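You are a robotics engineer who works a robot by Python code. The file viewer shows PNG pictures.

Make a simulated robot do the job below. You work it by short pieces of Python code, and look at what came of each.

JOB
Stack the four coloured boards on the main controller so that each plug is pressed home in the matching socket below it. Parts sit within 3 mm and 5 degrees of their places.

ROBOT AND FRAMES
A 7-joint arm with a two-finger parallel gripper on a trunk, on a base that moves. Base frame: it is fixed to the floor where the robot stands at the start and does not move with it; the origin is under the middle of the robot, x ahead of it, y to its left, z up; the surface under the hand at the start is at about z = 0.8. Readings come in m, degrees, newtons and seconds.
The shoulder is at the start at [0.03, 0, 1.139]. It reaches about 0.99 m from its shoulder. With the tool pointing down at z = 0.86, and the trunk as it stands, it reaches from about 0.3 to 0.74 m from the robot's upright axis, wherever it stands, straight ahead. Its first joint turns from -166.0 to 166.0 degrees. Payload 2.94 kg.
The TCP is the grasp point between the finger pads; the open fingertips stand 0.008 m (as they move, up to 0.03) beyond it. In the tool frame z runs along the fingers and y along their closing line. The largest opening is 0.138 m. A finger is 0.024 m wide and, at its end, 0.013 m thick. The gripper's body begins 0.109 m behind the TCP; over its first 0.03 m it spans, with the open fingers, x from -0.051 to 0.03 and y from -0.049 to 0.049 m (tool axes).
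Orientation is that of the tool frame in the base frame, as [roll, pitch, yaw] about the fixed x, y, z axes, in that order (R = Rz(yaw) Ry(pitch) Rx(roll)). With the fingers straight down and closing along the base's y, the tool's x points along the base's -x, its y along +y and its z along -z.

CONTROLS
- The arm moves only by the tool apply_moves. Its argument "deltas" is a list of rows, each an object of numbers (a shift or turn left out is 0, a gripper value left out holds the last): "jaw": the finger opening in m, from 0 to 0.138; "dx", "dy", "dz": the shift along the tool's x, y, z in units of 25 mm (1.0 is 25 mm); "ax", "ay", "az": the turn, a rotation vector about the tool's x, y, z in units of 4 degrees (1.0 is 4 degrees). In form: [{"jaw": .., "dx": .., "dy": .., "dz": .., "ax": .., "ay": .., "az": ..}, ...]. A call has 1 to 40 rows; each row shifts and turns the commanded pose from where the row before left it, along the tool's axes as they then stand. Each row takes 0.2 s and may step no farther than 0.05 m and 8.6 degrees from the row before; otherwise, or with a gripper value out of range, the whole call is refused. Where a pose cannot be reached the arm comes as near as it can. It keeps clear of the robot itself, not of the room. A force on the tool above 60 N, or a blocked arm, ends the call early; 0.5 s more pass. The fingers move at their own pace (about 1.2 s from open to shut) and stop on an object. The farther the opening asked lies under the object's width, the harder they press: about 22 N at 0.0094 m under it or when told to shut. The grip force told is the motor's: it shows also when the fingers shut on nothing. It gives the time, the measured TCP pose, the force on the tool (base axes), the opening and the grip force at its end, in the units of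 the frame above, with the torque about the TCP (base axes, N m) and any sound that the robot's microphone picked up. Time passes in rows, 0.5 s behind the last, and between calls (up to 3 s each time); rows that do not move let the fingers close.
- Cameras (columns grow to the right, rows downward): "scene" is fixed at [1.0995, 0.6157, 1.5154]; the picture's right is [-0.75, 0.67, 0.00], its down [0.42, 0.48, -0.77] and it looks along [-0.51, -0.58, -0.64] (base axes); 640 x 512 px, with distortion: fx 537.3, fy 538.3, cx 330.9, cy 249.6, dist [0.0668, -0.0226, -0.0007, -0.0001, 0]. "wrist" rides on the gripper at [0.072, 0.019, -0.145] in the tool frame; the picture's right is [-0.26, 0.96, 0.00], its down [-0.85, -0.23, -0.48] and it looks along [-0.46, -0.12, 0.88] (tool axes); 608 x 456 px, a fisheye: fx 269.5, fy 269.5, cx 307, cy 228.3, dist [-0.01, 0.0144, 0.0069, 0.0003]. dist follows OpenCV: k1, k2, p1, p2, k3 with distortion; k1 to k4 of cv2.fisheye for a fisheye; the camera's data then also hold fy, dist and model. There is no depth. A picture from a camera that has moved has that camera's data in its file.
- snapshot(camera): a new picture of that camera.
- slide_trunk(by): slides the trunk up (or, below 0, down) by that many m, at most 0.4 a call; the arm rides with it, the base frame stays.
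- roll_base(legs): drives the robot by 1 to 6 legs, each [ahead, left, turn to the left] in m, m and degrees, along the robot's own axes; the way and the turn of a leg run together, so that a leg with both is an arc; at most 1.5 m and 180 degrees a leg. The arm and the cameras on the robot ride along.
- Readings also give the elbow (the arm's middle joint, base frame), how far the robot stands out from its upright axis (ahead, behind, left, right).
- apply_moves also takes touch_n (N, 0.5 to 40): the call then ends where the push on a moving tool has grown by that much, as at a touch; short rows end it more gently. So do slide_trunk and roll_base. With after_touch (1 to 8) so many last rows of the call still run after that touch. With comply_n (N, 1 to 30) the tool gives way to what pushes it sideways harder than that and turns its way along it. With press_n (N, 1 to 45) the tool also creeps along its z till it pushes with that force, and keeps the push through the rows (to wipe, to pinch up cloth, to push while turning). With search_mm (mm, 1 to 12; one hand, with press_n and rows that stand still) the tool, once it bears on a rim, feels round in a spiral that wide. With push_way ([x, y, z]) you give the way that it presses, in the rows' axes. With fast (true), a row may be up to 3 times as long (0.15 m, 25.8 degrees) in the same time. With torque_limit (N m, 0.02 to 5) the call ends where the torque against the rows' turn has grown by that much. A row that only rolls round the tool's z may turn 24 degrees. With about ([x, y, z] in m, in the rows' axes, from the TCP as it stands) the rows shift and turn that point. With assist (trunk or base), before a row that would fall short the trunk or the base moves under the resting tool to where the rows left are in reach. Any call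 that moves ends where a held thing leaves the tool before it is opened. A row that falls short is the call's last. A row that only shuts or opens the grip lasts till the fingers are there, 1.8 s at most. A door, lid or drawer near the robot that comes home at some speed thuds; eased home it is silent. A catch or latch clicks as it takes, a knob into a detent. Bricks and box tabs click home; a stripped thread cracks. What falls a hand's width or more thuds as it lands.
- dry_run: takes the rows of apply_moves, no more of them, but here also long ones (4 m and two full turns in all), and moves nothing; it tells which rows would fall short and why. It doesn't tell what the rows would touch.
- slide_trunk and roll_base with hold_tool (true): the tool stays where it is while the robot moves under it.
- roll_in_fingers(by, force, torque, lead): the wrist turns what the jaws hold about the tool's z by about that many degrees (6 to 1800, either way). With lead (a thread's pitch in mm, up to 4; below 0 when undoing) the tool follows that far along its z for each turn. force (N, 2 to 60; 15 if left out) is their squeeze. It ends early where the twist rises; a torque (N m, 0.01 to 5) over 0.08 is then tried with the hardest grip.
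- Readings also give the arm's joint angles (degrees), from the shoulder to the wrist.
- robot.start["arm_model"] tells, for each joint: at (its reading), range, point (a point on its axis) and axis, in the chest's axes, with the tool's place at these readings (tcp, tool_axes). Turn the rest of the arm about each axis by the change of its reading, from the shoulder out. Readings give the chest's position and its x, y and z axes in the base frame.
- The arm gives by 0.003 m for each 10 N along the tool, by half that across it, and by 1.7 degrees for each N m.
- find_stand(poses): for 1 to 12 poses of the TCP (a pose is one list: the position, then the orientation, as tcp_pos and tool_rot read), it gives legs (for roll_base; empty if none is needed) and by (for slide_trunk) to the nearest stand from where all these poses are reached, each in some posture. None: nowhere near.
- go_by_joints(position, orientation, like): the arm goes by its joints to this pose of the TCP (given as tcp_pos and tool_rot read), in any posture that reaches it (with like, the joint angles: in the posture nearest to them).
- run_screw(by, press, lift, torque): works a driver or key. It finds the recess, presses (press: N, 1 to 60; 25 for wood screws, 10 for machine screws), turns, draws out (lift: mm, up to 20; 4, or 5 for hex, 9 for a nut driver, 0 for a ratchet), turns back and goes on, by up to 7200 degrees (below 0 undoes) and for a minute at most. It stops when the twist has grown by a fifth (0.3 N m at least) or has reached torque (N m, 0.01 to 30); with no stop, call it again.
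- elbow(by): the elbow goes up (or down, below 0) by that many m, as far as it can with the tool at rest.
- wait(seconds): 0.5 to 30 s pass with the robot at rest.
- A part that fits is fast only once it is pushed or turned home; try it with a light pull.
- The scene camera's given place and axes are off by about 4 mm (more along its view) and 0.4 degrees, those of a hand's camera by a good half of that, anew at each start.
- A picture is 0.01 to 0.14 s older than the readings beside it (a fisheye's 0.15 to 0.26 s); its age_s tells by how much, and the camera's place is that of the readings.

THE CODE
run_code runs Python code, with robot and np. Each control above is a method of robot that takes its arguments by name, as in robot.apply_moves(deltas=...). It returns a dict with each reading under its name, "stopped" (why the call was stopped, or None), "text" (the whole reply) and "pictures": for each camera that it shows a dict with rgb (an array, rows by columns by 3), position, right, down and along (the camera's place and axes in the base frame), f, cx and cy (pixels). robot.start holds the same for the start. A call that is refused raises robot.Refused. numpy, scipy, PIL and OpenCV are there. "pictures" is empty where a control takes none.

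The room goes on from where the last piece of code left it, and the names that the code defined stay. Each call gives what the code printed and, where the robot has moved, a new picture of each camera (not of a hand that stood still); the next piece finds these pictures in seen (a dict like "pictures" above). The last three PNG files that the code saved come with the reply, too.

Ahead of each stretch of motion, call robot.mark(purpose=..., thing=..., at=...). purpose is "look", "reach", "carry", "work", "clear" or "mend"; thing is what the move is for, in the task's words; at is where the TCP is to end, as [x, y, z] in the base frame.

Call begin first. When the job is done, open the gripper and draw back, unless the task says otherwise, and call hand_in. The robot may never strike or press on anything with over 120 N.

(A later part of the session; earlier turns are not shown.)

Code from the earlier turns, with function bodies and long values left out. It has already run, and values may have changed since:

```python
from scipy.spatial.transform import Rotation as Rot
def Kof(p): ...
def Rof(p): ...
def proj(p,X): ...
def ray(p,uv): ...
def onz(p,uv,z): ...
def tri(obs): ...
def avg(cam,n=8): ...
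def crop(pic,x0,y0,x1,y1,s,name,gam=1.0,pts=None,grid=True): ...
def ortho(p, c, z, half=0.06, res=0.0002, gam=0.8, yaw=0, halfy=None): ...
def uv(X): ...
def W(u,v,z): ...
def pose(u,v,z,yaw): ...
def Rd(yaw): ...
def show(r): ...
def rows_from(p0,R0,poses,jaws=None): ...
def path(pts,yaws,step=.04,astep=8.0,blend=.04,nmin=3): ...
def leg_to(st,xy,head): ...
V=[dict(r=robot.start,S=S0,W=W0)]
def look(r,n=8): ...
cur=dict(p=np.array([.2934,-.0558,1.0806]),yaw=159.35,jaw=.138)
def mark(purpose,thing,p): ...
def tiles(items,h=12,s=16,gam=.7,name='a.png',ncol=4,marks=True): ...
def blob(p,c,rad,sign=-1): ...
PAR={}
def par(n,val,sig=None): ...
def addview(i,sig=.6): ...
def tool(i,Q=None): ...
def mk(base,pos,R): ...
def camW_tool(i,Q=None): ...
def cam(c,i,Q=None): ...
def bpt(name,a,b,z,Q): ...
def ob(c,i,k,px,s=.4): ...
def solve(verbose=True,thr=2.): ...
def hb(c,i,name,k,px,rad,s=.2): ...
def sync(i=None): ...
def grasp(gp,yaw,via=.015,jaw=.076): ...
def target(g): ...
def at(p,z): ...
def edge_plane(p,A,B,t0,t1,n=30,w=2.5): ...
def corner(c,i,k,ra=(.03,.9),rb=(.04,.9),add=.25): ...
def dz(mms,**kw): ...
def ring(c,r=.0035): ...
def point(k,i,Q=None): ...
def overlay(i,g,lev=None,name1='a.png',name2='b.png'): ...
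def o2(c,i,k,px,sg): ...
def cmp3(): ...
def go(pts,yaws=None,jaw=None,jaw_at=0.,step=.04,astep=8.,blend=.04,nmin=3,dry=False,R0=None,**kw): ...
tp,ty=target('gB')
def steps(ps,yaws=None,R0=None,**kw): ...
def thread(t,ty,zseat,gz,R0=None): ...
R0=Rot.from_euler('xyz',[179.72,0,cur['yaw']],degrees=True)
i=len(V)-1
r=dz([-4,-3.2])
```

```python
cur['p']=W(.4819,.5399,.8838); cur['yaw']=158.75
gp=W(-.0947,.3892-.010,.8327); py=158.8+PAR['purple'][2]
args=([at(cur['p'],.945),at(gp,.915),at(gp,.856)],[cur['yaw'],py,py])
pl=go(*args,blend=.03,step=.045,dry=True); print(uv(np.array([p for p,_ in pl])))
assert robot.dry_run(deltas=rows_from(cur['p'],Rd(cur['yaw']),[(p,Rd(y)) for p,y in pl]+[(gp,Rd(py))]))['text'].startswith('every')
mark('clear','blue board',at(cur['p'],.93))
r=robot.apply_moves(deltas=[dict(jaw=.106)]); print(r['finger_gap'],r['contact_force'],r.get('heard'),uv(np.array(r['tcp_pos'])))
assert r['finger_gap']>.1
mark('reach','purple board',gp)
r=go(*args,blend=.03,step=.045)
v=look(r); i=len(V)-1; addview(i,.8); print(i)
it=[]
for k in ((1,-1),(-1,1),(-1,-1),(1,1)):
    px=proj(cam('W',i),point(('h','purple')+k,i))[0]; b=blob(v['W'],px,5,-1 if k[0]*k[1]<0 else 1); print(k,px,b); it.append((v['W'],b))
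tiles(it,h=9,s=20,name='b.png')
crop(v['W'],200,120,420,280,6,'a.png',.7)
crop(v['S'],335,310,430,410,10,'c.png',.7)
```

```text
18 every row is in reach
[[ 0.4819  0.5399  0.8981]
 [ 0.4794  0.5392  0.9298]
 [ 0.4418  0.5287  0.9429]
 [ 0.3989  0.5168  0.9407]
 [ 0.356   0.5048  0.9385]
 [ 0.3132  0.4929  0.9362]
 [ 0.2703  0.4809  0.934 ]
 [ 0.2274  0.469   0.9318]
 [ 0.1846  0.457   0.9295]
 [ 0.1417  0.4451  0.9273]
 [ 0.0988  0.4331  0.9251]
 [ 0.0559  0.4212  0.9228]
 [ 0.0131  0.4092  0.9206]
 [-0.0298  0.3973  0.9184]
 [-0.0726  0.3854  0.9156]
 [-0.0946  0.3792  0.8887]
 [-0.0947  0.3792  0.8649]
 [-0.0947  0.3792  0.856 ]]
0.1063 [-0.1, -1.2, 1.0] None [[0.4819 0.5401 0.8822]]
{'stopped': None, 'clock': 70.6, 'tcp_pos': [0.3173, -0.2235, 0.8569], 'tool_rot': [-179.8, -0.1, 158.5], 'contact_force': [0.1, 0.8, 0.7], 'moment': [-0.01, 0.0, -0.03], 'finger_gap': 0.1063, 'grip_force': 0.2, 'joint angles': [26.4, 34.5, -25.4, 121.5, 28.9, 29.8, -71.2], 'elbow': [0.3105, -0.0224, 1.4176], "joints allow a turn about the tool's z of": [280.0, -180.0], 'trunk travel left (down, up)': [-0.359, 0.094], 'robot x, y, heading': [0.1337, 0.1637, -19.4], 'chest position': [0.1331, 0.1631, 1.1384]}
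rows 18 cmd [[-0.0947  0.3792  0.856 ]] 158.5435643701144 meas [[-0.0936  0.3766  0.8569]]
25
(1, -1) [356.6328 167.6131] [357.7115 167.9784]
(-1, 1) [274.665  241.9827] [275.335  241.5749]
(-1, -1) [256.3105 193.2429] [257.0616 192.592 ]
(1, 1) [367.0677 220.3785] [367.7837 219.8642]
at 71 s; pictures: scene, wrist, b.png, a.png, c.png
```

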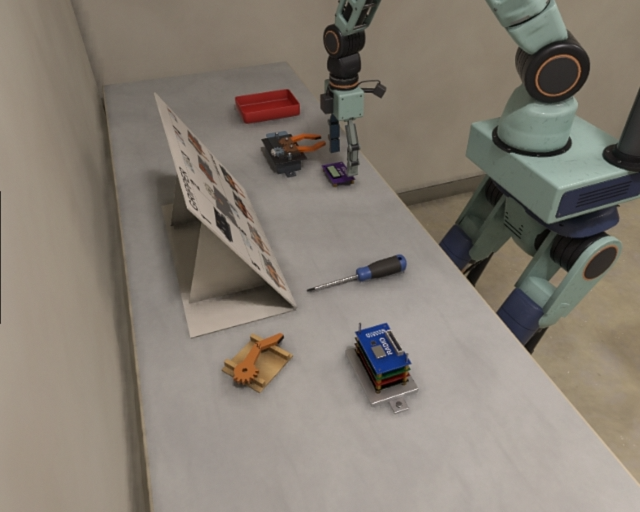

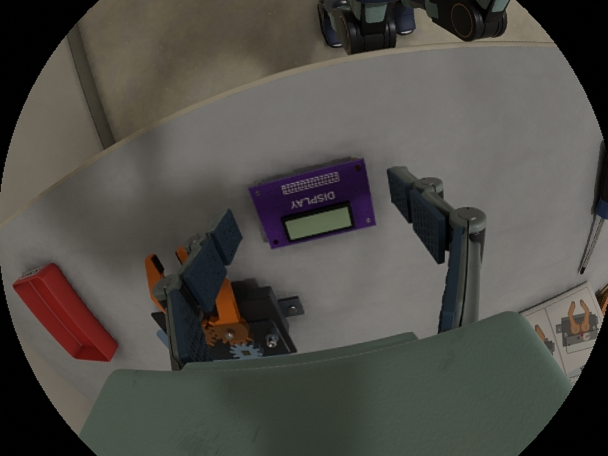

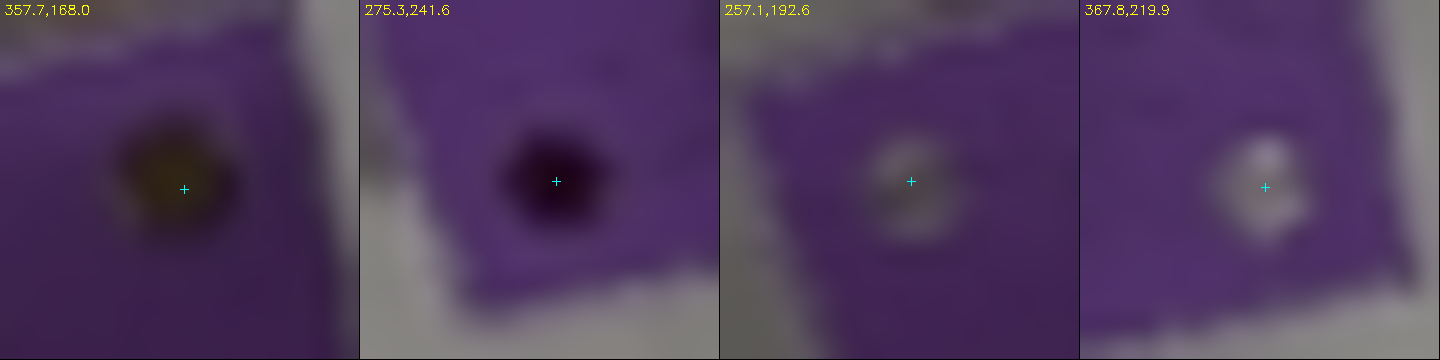

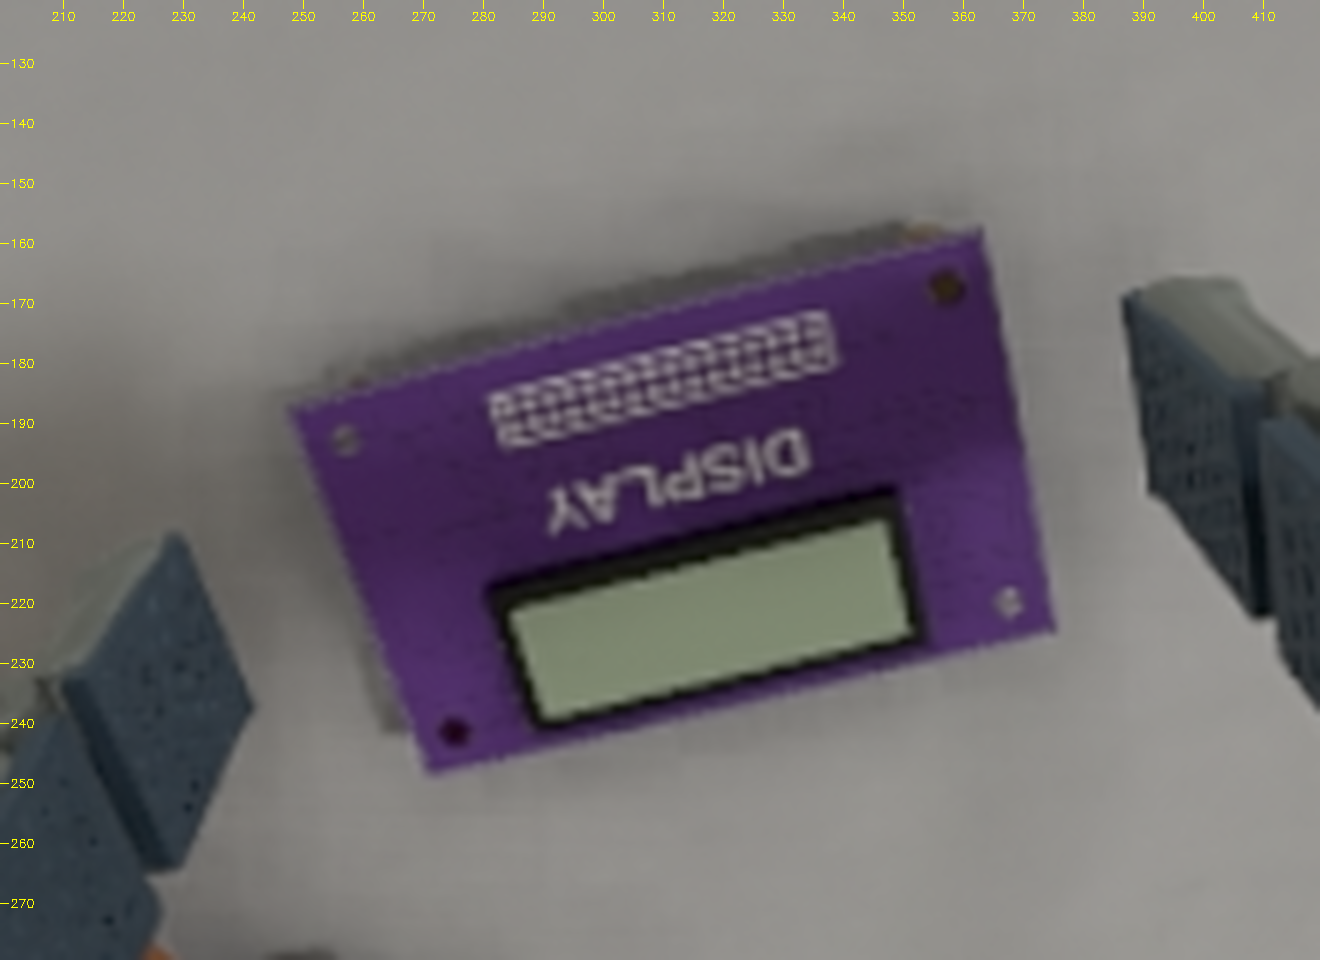

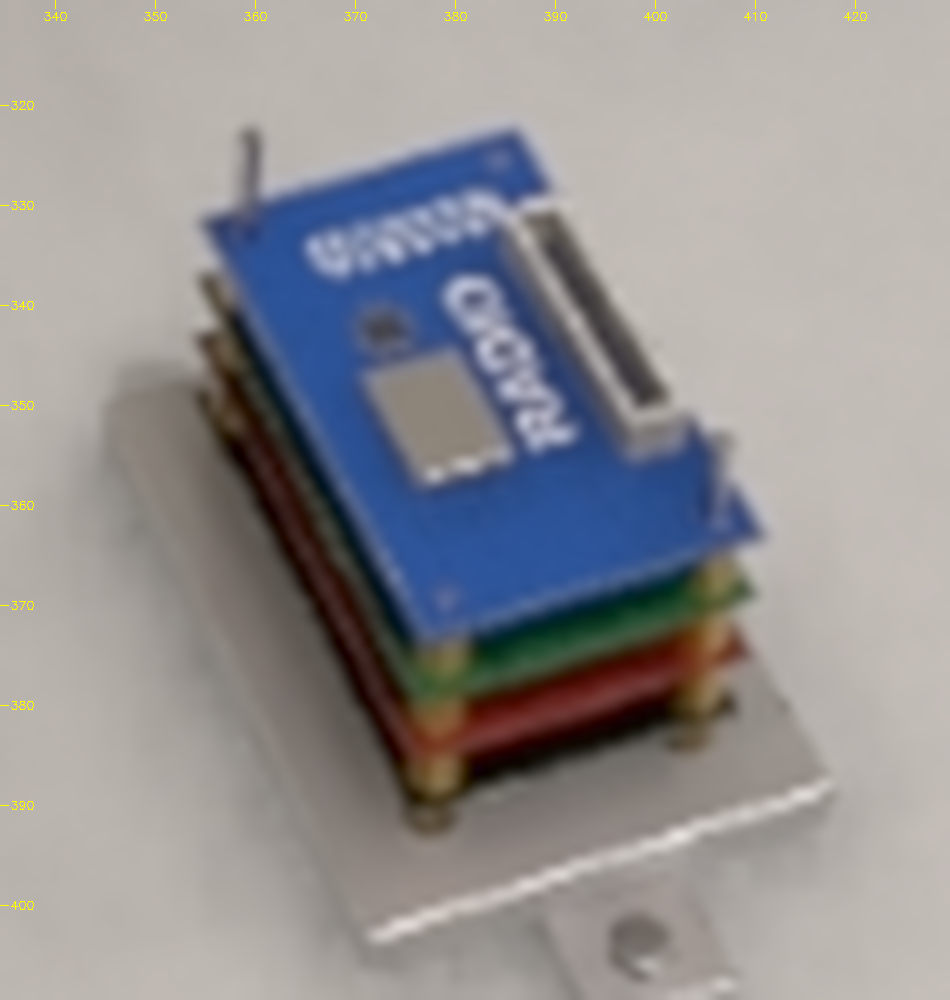

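```python
i=25
for k,px in {(1,-1):(357.2,167.5),(-1,1):(275.3,241.6),(-1,-1):(257.1,192.9),(1,1):(367.7,219.9)}.items(): ob('W',i,('h','purple')+k,px,.3)
par('s3',PAR['main'],[.5,.5,.3]);par('z3',861.3,3)
for k,px in {(-1,-1):(386.2,322.1),(1,-1):(410.9,362.8),(1,1):(376.9,373.4),(-1,1):(354.2,331.3)}.items(): ob('S',i,('sc','3')+k,px,.45)
ob('S',i,('sh','3',1,1),(379,369.2));ob('S',i,('sh','3',-1,-1),(384.3,325.5))
ob('W',22,('sh','3',-1,-1),(244.7,186.9),.3);ob('W',22,('sh','3',1,1),(371.4,218.2),.3)
ob('W',22,('sc','2',-1,-1),(238.5,173.8),.45);ob('W',22,('sc','2',1,-1),(362.9,141.9),.45);ob('W',22,('p','tabL'),(386.5,158.3),.3)
solve(['purple','t25','z3','s3'],thr=3); sync(); print(uv(cur['p']),cur['yaw'])
gp=W(PAR['purple'][0]/1e3,PAR['purple'][1]/1e3-.011,PAR['zb'][0]/1e3+.020); py=158.8+PAR['purple'][2]
r=grasp(gp,py,via=.01)
v=look(r); i=len(V)-1; addview(i,.8); print(i)
crop(v['W'],200,130,420,290,6,'a.png',.7)
it=[]
for k in ((1,-1),(-1,1),(-1,-1),(1,1)):
    px=proj(cam('W',i),point(('h','purple')+k,i))[0]; b=blob(v['W'],px,5.5,-1 if k[0]*k[1]<0 else 1); print(k,px,b); it.append((v['W'],b))
tiles(it,h=9,s=20,name='b.png')
```

```text
purple [-94.53 389.16  -0.26] +- [0.4  0.34 0.12]
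t25 [-0.16 -0.37  0.34 -0.   -0.   -0.  ] +- [0.39 0.39 0.46 0.08 0.08 0.08]
s3 [482.01 538.68  -0.17] +- [0.26 0.24 0.16]
z3 [861.4] +- [0.91]
cost 172.6004421143357 456
[[-0.094   0.3766  0.8572]] 158.49935156358316
{'stopped': None, 'clock': 72.3, 'tcp_pos': [0.3193, -0.224, 0.8344], 'tool_rot': [-179.7, 0.0, 158.5], 'contact_force': [-0.1, 1.2, -0.1], 'moment': [-0.02, 0.03, 0.04], 'finger_gap': 0.0883, 'grip_force': 21.9, 'joint angles': [28.4, 37.6, -22.5, 121.2, 31.0, 26.6, -72.7], 'elbow': [0.316, -0.0378, 1.4039], "joints allow a turn about the tool's z of": [280.0, -180.0], 'trunk travel left (down, up)': [-0.359, 0.094], 'robot x, y, heading': [0.1337, 0.1637, -19.4], 'chest position': [0.1332, 0.1632, 1.1384]}
cmd [[-0.0945  0.3782  0.8328]] meas [[-0.0934  0.3787  0.8344]]
26
(1, -1) [361.6186 174.2117] [367.5833 178.2882]
(-1, 1) [270.3784 255.4471] [271.5402 256.4758]
(-1, -1) [249.2887 202.6369] [250.6725 202.8641]
(1, 1) [372.3803 232.2306] [373.9835 233.266 ]
at 72 s; pictures: scene, wrist, a.png, b.png
```

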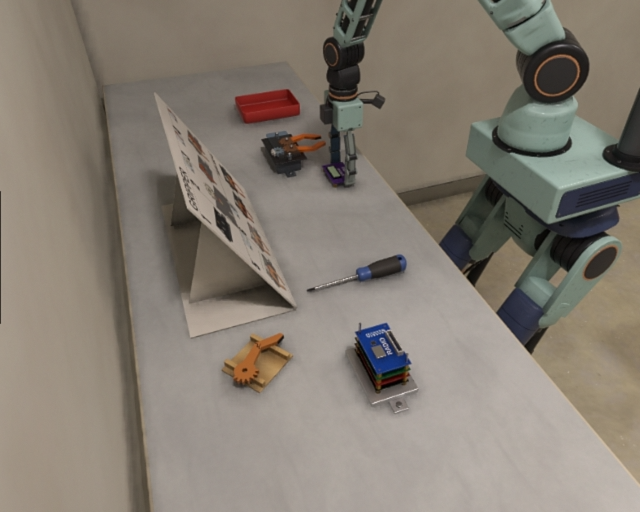

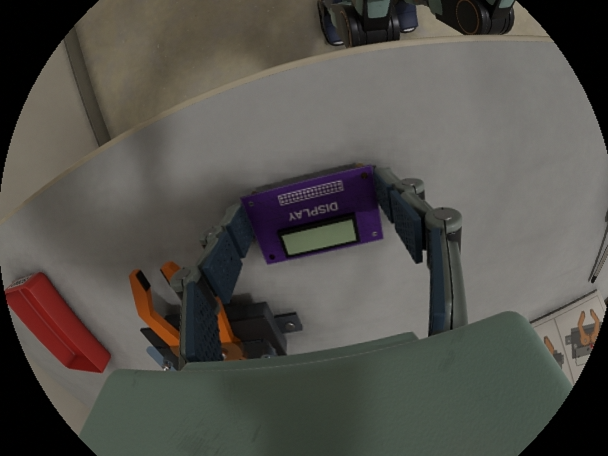

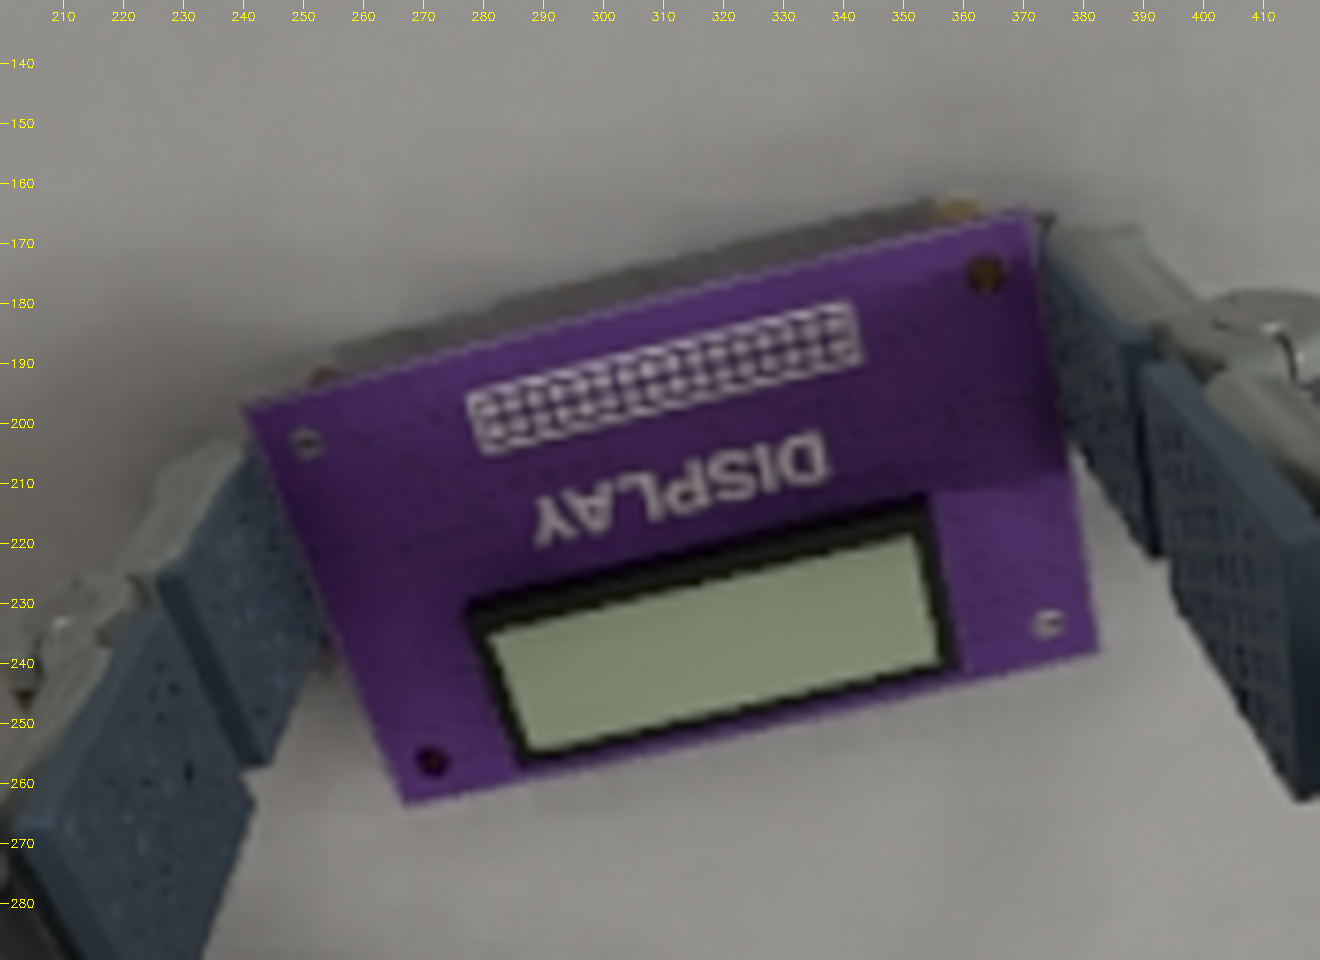

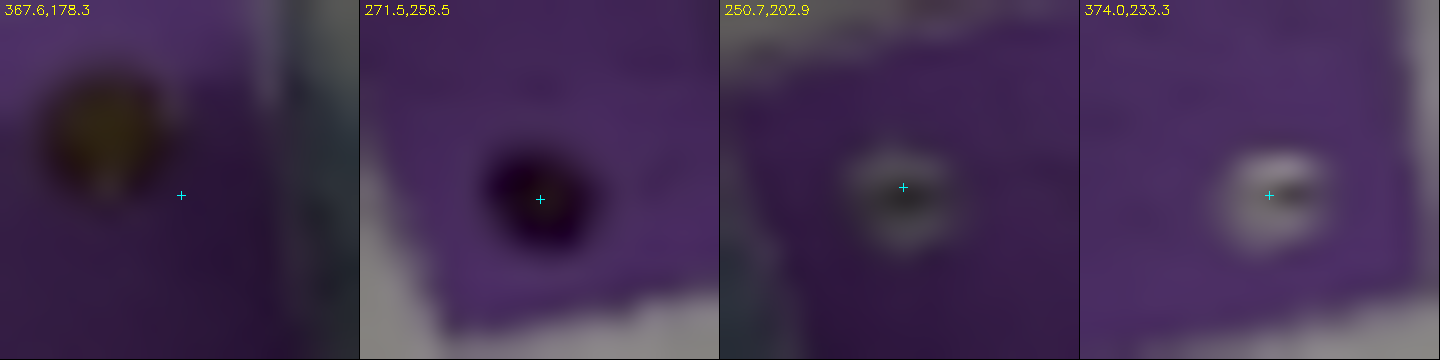

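```python
i=26
tilt=np.degrees((tool(i)[1].inv()*Rd(158.5)).as_rotvec()); print(tilt)
par('gP',[-11,0,21,tilt[0]*.7,tilt[1]*.7,0],[5,5,5,.25,.25,1]); par('purple26',PAR['purple'],[1,.5,.4])
for k,px in {(1,1):(363.8,175.4),(-1,-1):(271.5,256.5),(-1,1):(250.7,203.3),(1,-1):(374.1,233.4)}.items():
    ob('W',i,('hh','gP')+k,px,.3); ob('W',i,('h','purple26',k[0],-k[1]),px,.3)
solve(['gP','t26'],thr=3); sync(); print(uv(cur['p']),cur['yaw'])
tp,ty=target('gP'); print(uv(tp),ty)
mark('carry','purple board',at(tp,.896))
args=([at(cur['p'],.905),at(tp,.948),at(tp,.924)],[cur['yaw'],ty,ty])
pl=go(*args,blend=.035,step=.042,dry=True); print(uv(np.array([p for p,_ in pl])))
r=go(*args,blend=.035,step=.042)
v=look(r); i=len(V)-1; addview(i,.8); print(i); overlay(i,'gP','3')
```

```text
[-0.3 -0.   0. ]
t26 [-0.54 -0.2  -0.86  0.    0.    0.01] +- [0.51 0.63 0.42 0.08 0.08 0.08]
gP [-11.     0.03  20.58  -0.2   -0.     0.22] +- [0.27 0.16 0.92 0.23 0.23 0.17]
cost 175.7783976757954 472
[[-0.0938  0.3783  0.8335]] 158.50714692322873
[[0.4821 0.5277 0.0206]] 158.7129430992308
19 every row is in reach
[[-0.0938  0.3783  0.8465]
 [-0.0935  0.3783  0.8755]
 [-0.0713  0.3841  0.9055]
 [-0.0325  0.3942  0.9096]
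 [ 0.0065  0.4043  0.9125]
 [ 0.0455  0.4144  0.9154]
 [ 0.0845  0.4245  0.9183]
 [ 0.1235  0.4346  0.9212]
 [ 0.1625  0.4448  0.9241]
 [ 0.2015  0.4549  0.927 ]
 [ 0.2405  0.465   0.93  ]
 [ 0.2795  0.4751  0.9329]
 [ 0.3185  0.4852  0.9358]
 [ 0.3575  0.4953  0.9387]
 [ 0.3965  0.5055  0.9416]
 [ 0.4355  0.5156  0.9445]
 [ 0.4693  0.5244  0.9452]
 [ 0.4821  0.5277  0.9321]
 [ 0.4821  0.5277  0.924 ]]
{'stopped': None, 'clock': 76.6, 'tcp_pos': [0.6702, 0.2574, 0.9237], 'tool_rot': [-179.8, -0.1, 158.5], 'contact_force': [-0.3, -0.1, 1.2], 'moment': [0.02, 0.01, -0.03], 'finger_gap': 0.0883, 'grip_force': 21.7, 'joint angles': [-49.6, 38.6, -25.1, 97.0, 20.3, 49.1, 18.0], 'elbow': [0.3842, 0.2638, 1.3993], "joints allow a turn about the tool's z of": [180.0, -250.0], 'trunk travel left (down, up)': [-0.359, 0.094], 'robot x, y, heading': [0.1337, 0.1637, -19.4], 'chest position': [0.1332, 0.1632, 1.1389]}
rows 19 cmd [[0.4821 0.5277 0.924 ]] 158.7129430992308 meas [[0.4823 0.5318 0.9237]]
27
at 77 s; pictures: scene, wrist, a.png, b.png
```

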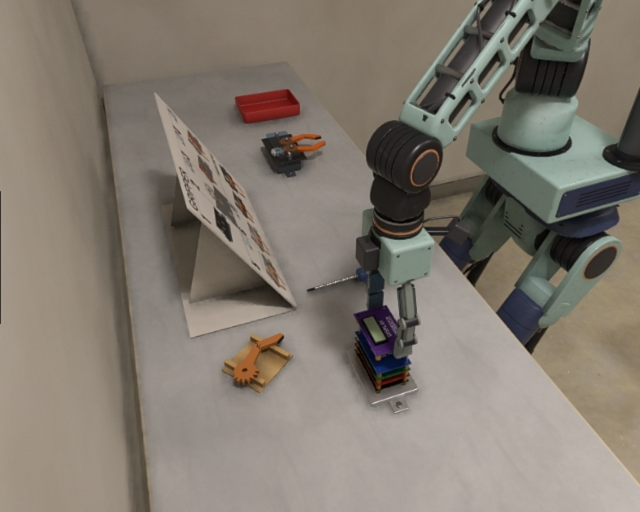

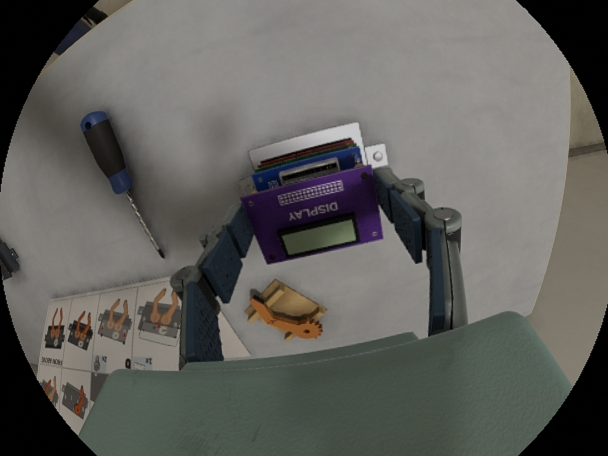

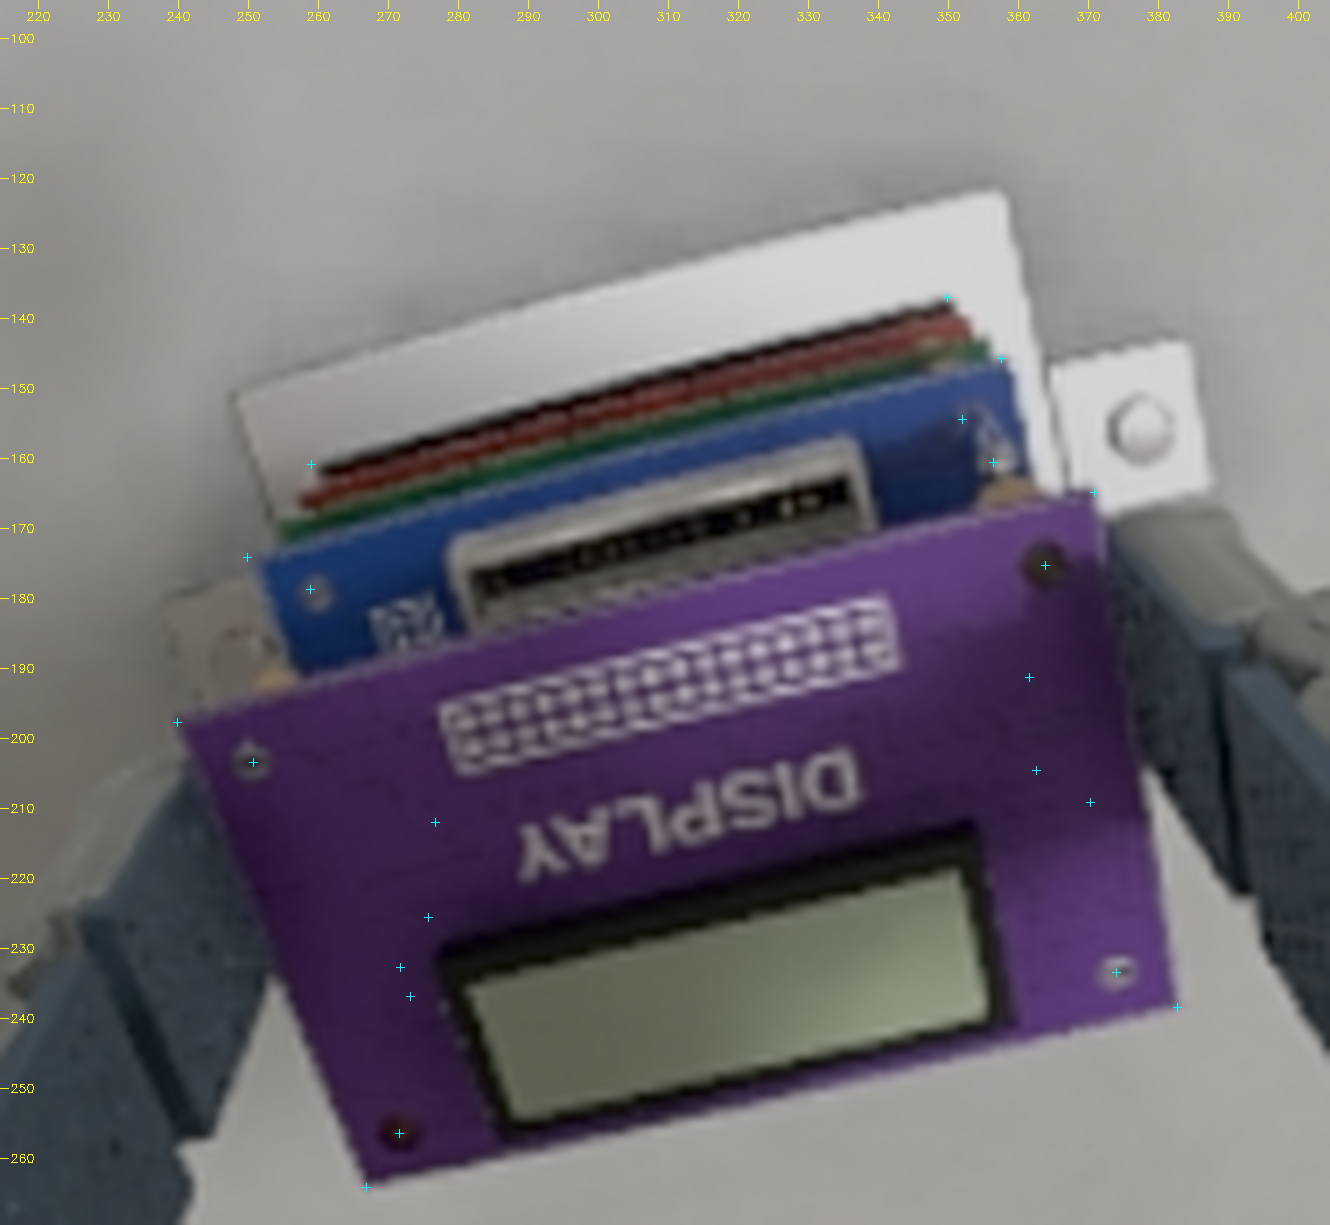

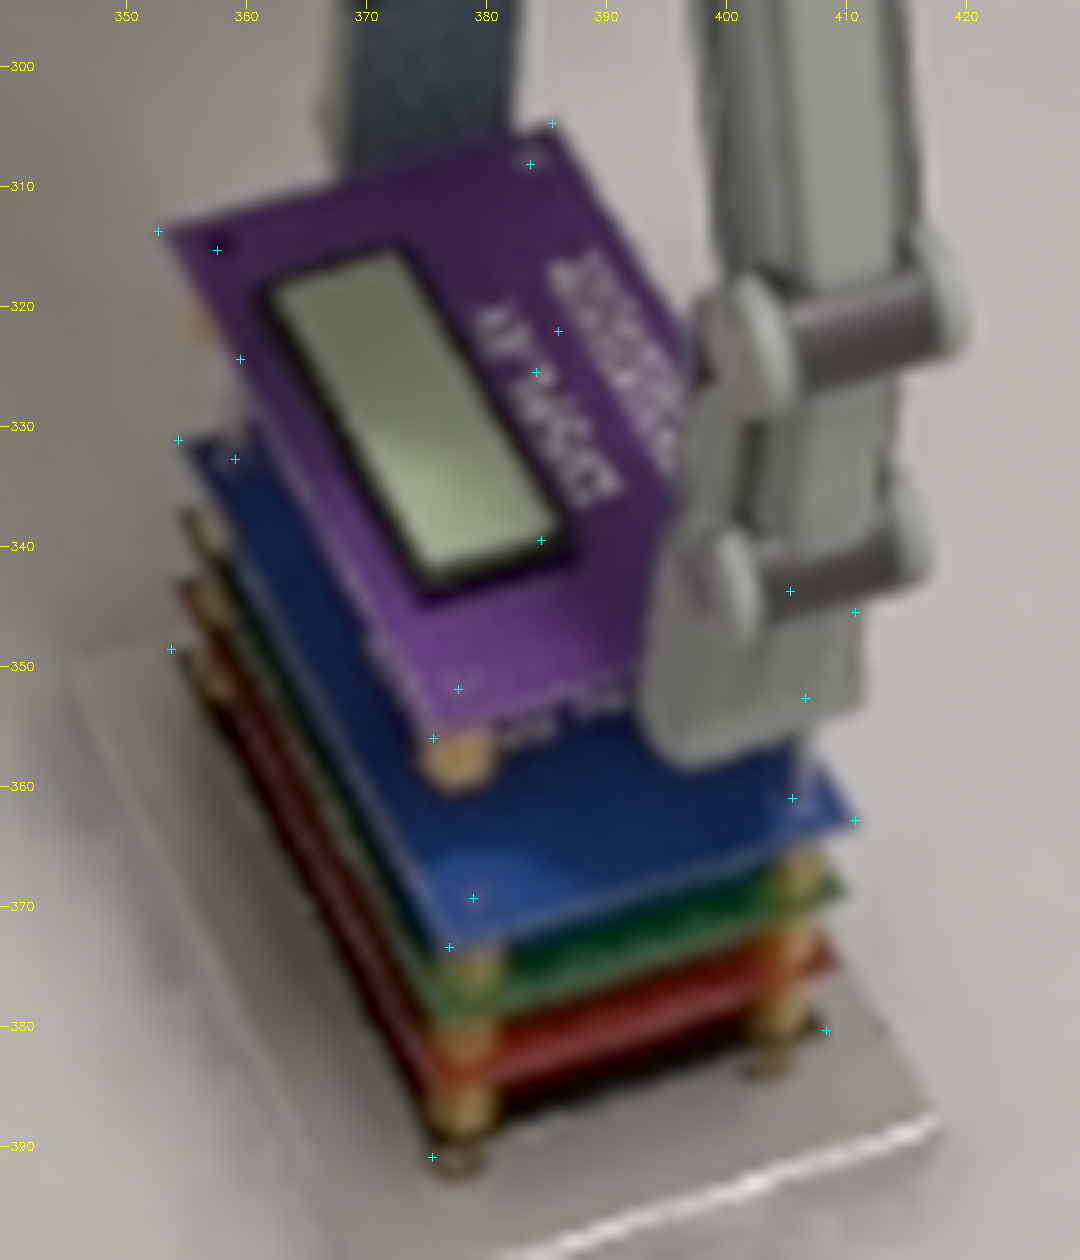

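```python
i=27;it=[];w=V[i]['W']
o2('W',i,('sc','3',-1,-1),(250.6,174.4),.45);o2('W',i,('sc','3',1,-1),(358.7,146.0),.45);o2('W',i,('sh','3',-1,-1),(259.6,179.3),.3);o2('W',i,('p','tabL'),(377.5,156),.3)
for k,px in [(('hc','gP',-1,-1),(352.9,313.2)),(('hc','gP',-1,1),(385.6,304.3)),(('hh','gP',-1,-1),(357.9,314.8)),(('hh','gP',-1,1),(383.8,307.7)),(('hh','gP',1,-1),(378.1,351.4))]: o2('S',i,k,px,.4)
tiles(it,h=9,s=20,ncol=5)
solve(['gP','t27','main'],thr=3); sync(); print(uv(cur['p']),tool(i)[1].as_euler('xyz',degrees=True)); tp,ty=target('gP'); print(uv(tp),ty)
```

```text
main [482.12 538.69  -0.31] +- [0.21 0.2  0.1 ]
gP [-10.89   0.03  20.37  -0.2   -0.01   0.21] +- [0.24 0.15 0.88 0.22 0.23 0.16]
t27 [-0.64 -0.36 -0.01 -0.01  0.01  0.  ] +- [0.3  0.3  0.46 0.08 0.08 0.07]
cost 178.34287687673805 490
[[0.4818 0.5313 0.9237]] [-179.7913   -0.1023  158.5015]
[[0.4821 0.5278 0.0204]] 158.69916270593706
at 77 s; pictures: a.png
```

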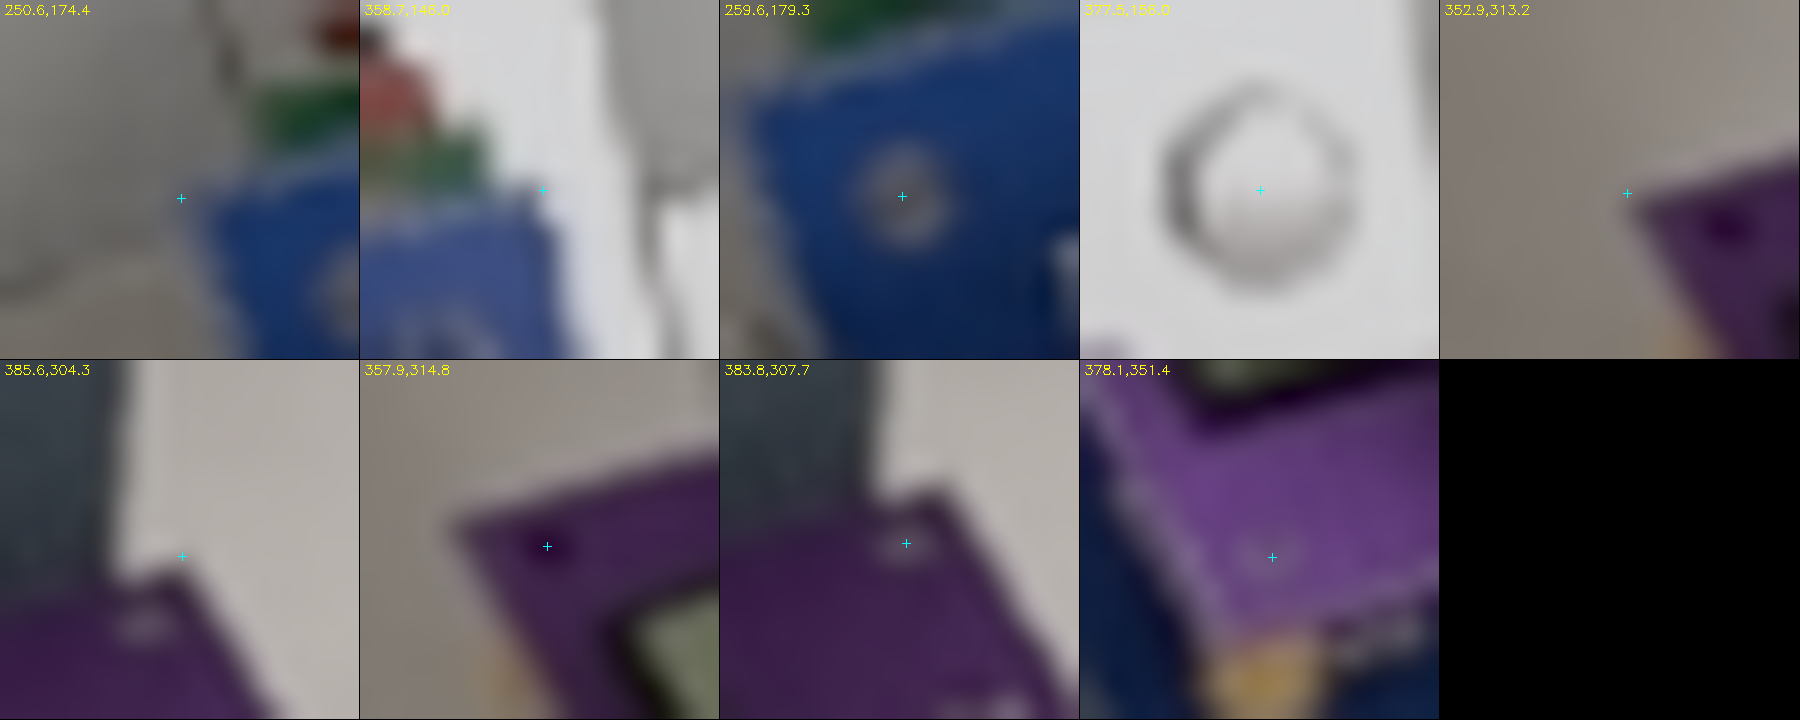

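```python
r=thread(W(.4821,.5278,0),ty,.896,.0204)
v=look(r); i=len(V)-1; addview(i,.8); print(i); overlay(i,'gP','3')
```

```text
{'stopped': None, 'clock': 78.3, 'tcp_pos': [0.6659, 0.2589, 0.9071], 'tool_rot': [-179.9, -0.1, 158.5], 'contact_force': [-0.1, 0.0, 0.7], 'moment': [0.02, -0.01, -0.01], 'finger_gap': 0.0883, 'grip_force': 21.8, 'joint angles': [-49.2, 39.8, -24.1, 98.1, 21.0, 46.9, 17.4], 'elbow': [0.3869, 0.2649, 1.3955], "joints allow a turn about the tool's z of": [180.0, -250.0], 'trunk travel left (down, up)': [-0.359, 0.094], 'robot x, y, heading': [0.1337, 0.1637, -19.4], 'chest position': [0.1333, 0.1632, 1.1389]}
cmd [[0.4821 0.5278 0.9079]] meas [[0.4822 0.5272 0.9071]]
{'stopped': "stopped in row 8: the force on the tool changed by as much as was asked; the commanded pose now lies on the row's line, as far along as the tool got", 'clock': 80.4, 'tcp_pos': [0.666, 0.2586, 0.8972], 'tool_rot': [-179.9, 0.4, 158.6], 'contact_force': [3.4, 0.3, 0.2], 'moment': [-0.03, 0.02, -0.02], 'finger_gap': 0.0883, 'grip_force': 22.1, 'joint angles': [-49.0, 40.6, -23.6, 98.7, 21.2, 44.9, 17.2], 'elbow': [0.3933, 0.2706, 1.3921], "joints allow a turn about the tool's z of": [180.0, -250.0], 'trunk travel left (down, up)': [-0.36, 0.094], 'robot x, y, heading': [0.1337, 0.1637, -19.4], 'chest position': [0.1335, 0.1632, 1.1388], 'heard': 'snap', 'stopped in row 8': "the force on the tool changed by as much as was asked; the commanded pose now lies on the row's line, as far along as the tool got"}
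cmd [[0.4821 0.5278 0.8972]] meas [[0.4819 0.5274 0.8972]]
28
at 80 s; pictures: scene, wrist, a.png, b.png
```

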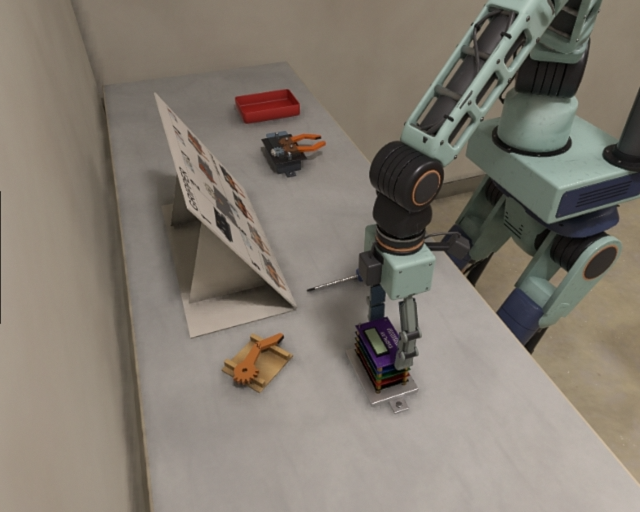

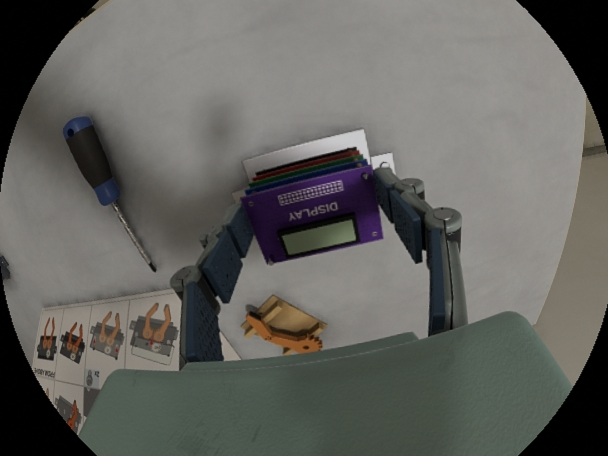

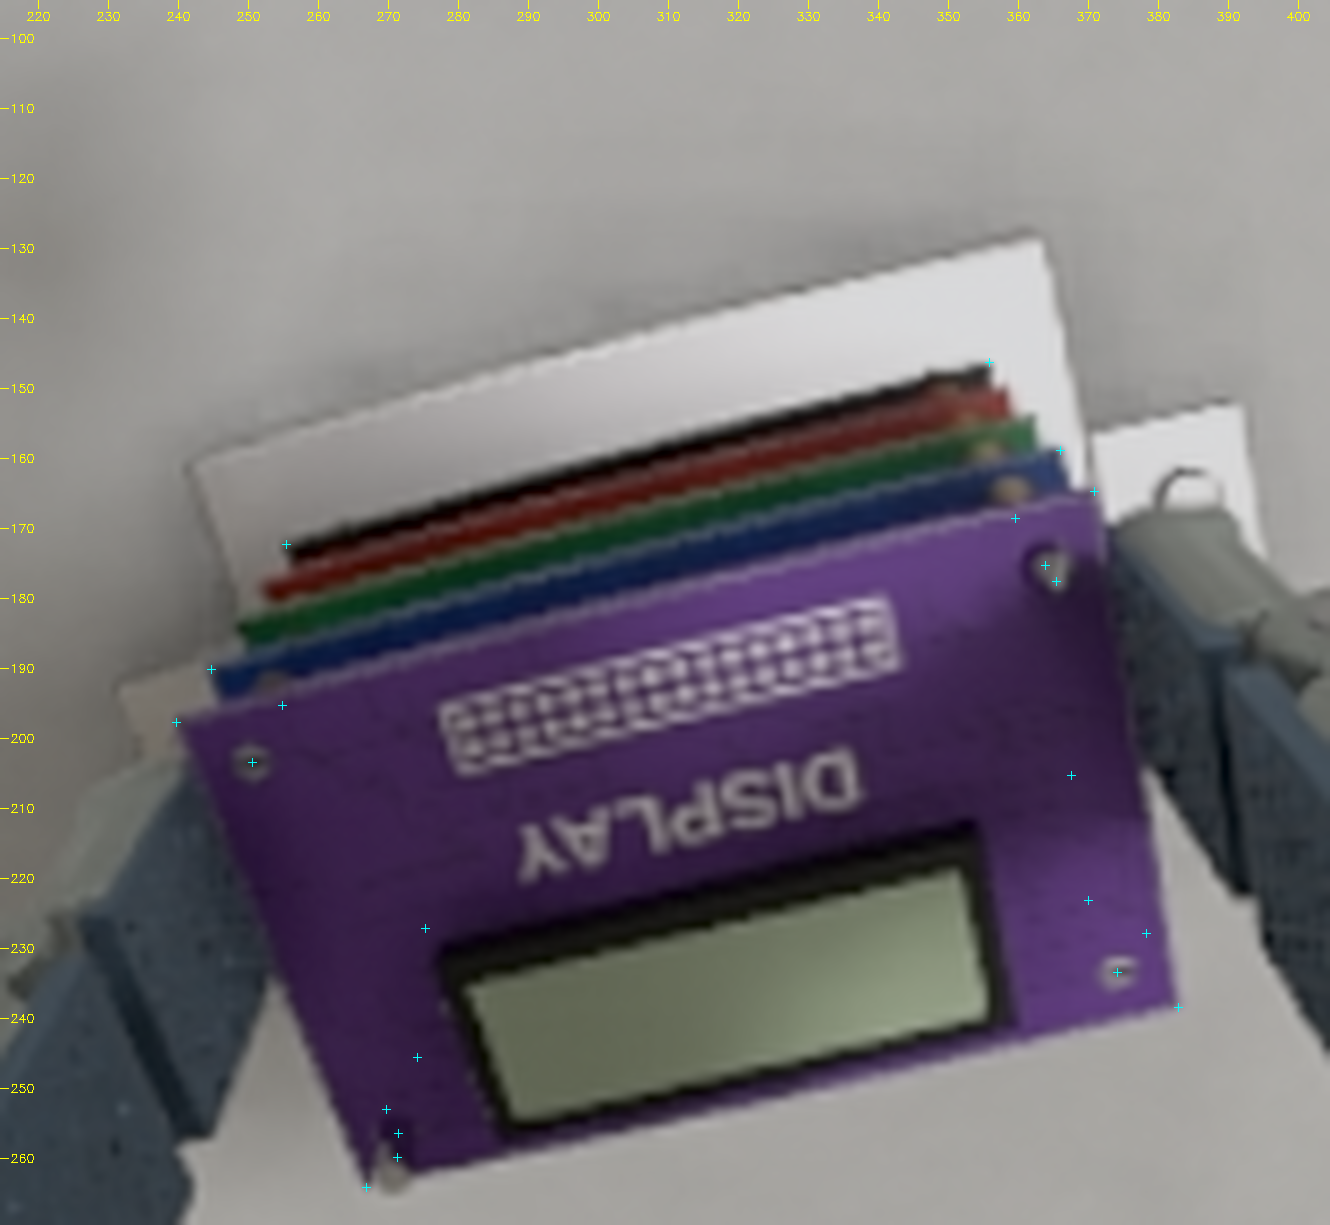

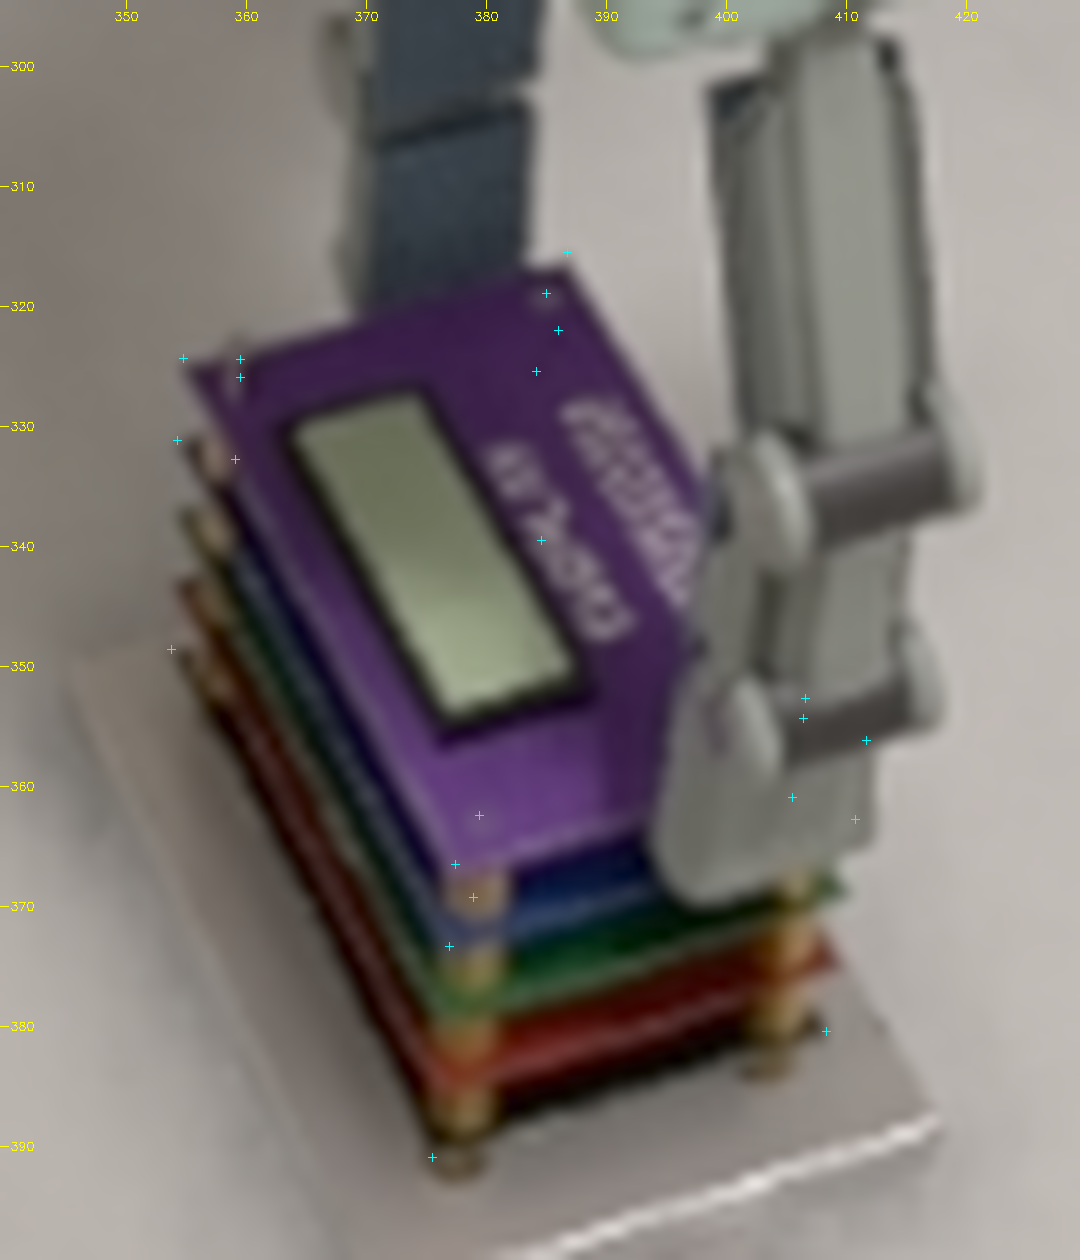

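```python
mark('work','purple board',at(cur['p'],.896))
r=dz([4,3]); look(r,4); addview(len(V)-1)
r=dz([-5,-3.6]); look(r,4); addview(len(V)-1)
cmp3()
```

```text
{'stopped': None, 'clock': 81.0, 'tcp_pos': [0.6664, 0.2585, 0.8962], 'tool_rot': [179.5, 0.2, 158.6], 'contact_force': [1.7, 1.8, 12.4], 'mean force': None, 'moment': [0.1, -0.05, -0.03], 'finger_gap': 0.0883, 'heard': None}
{'stopped': None, 'clock': 81.6, 'tcp_pos': [0.6666, 0.2585, 0.8963], 'tool_rot': [179.6, 0.0, 158.6], 'contact_force': [4.9, 1.9, -5.9], 'mean force': None, 'moment': [0.1, -0.17, 0.02], 'finger_gap': 0.0883, 'heard': None}
at 82 s; pictures: scene, wrist, a.png, b.png
```

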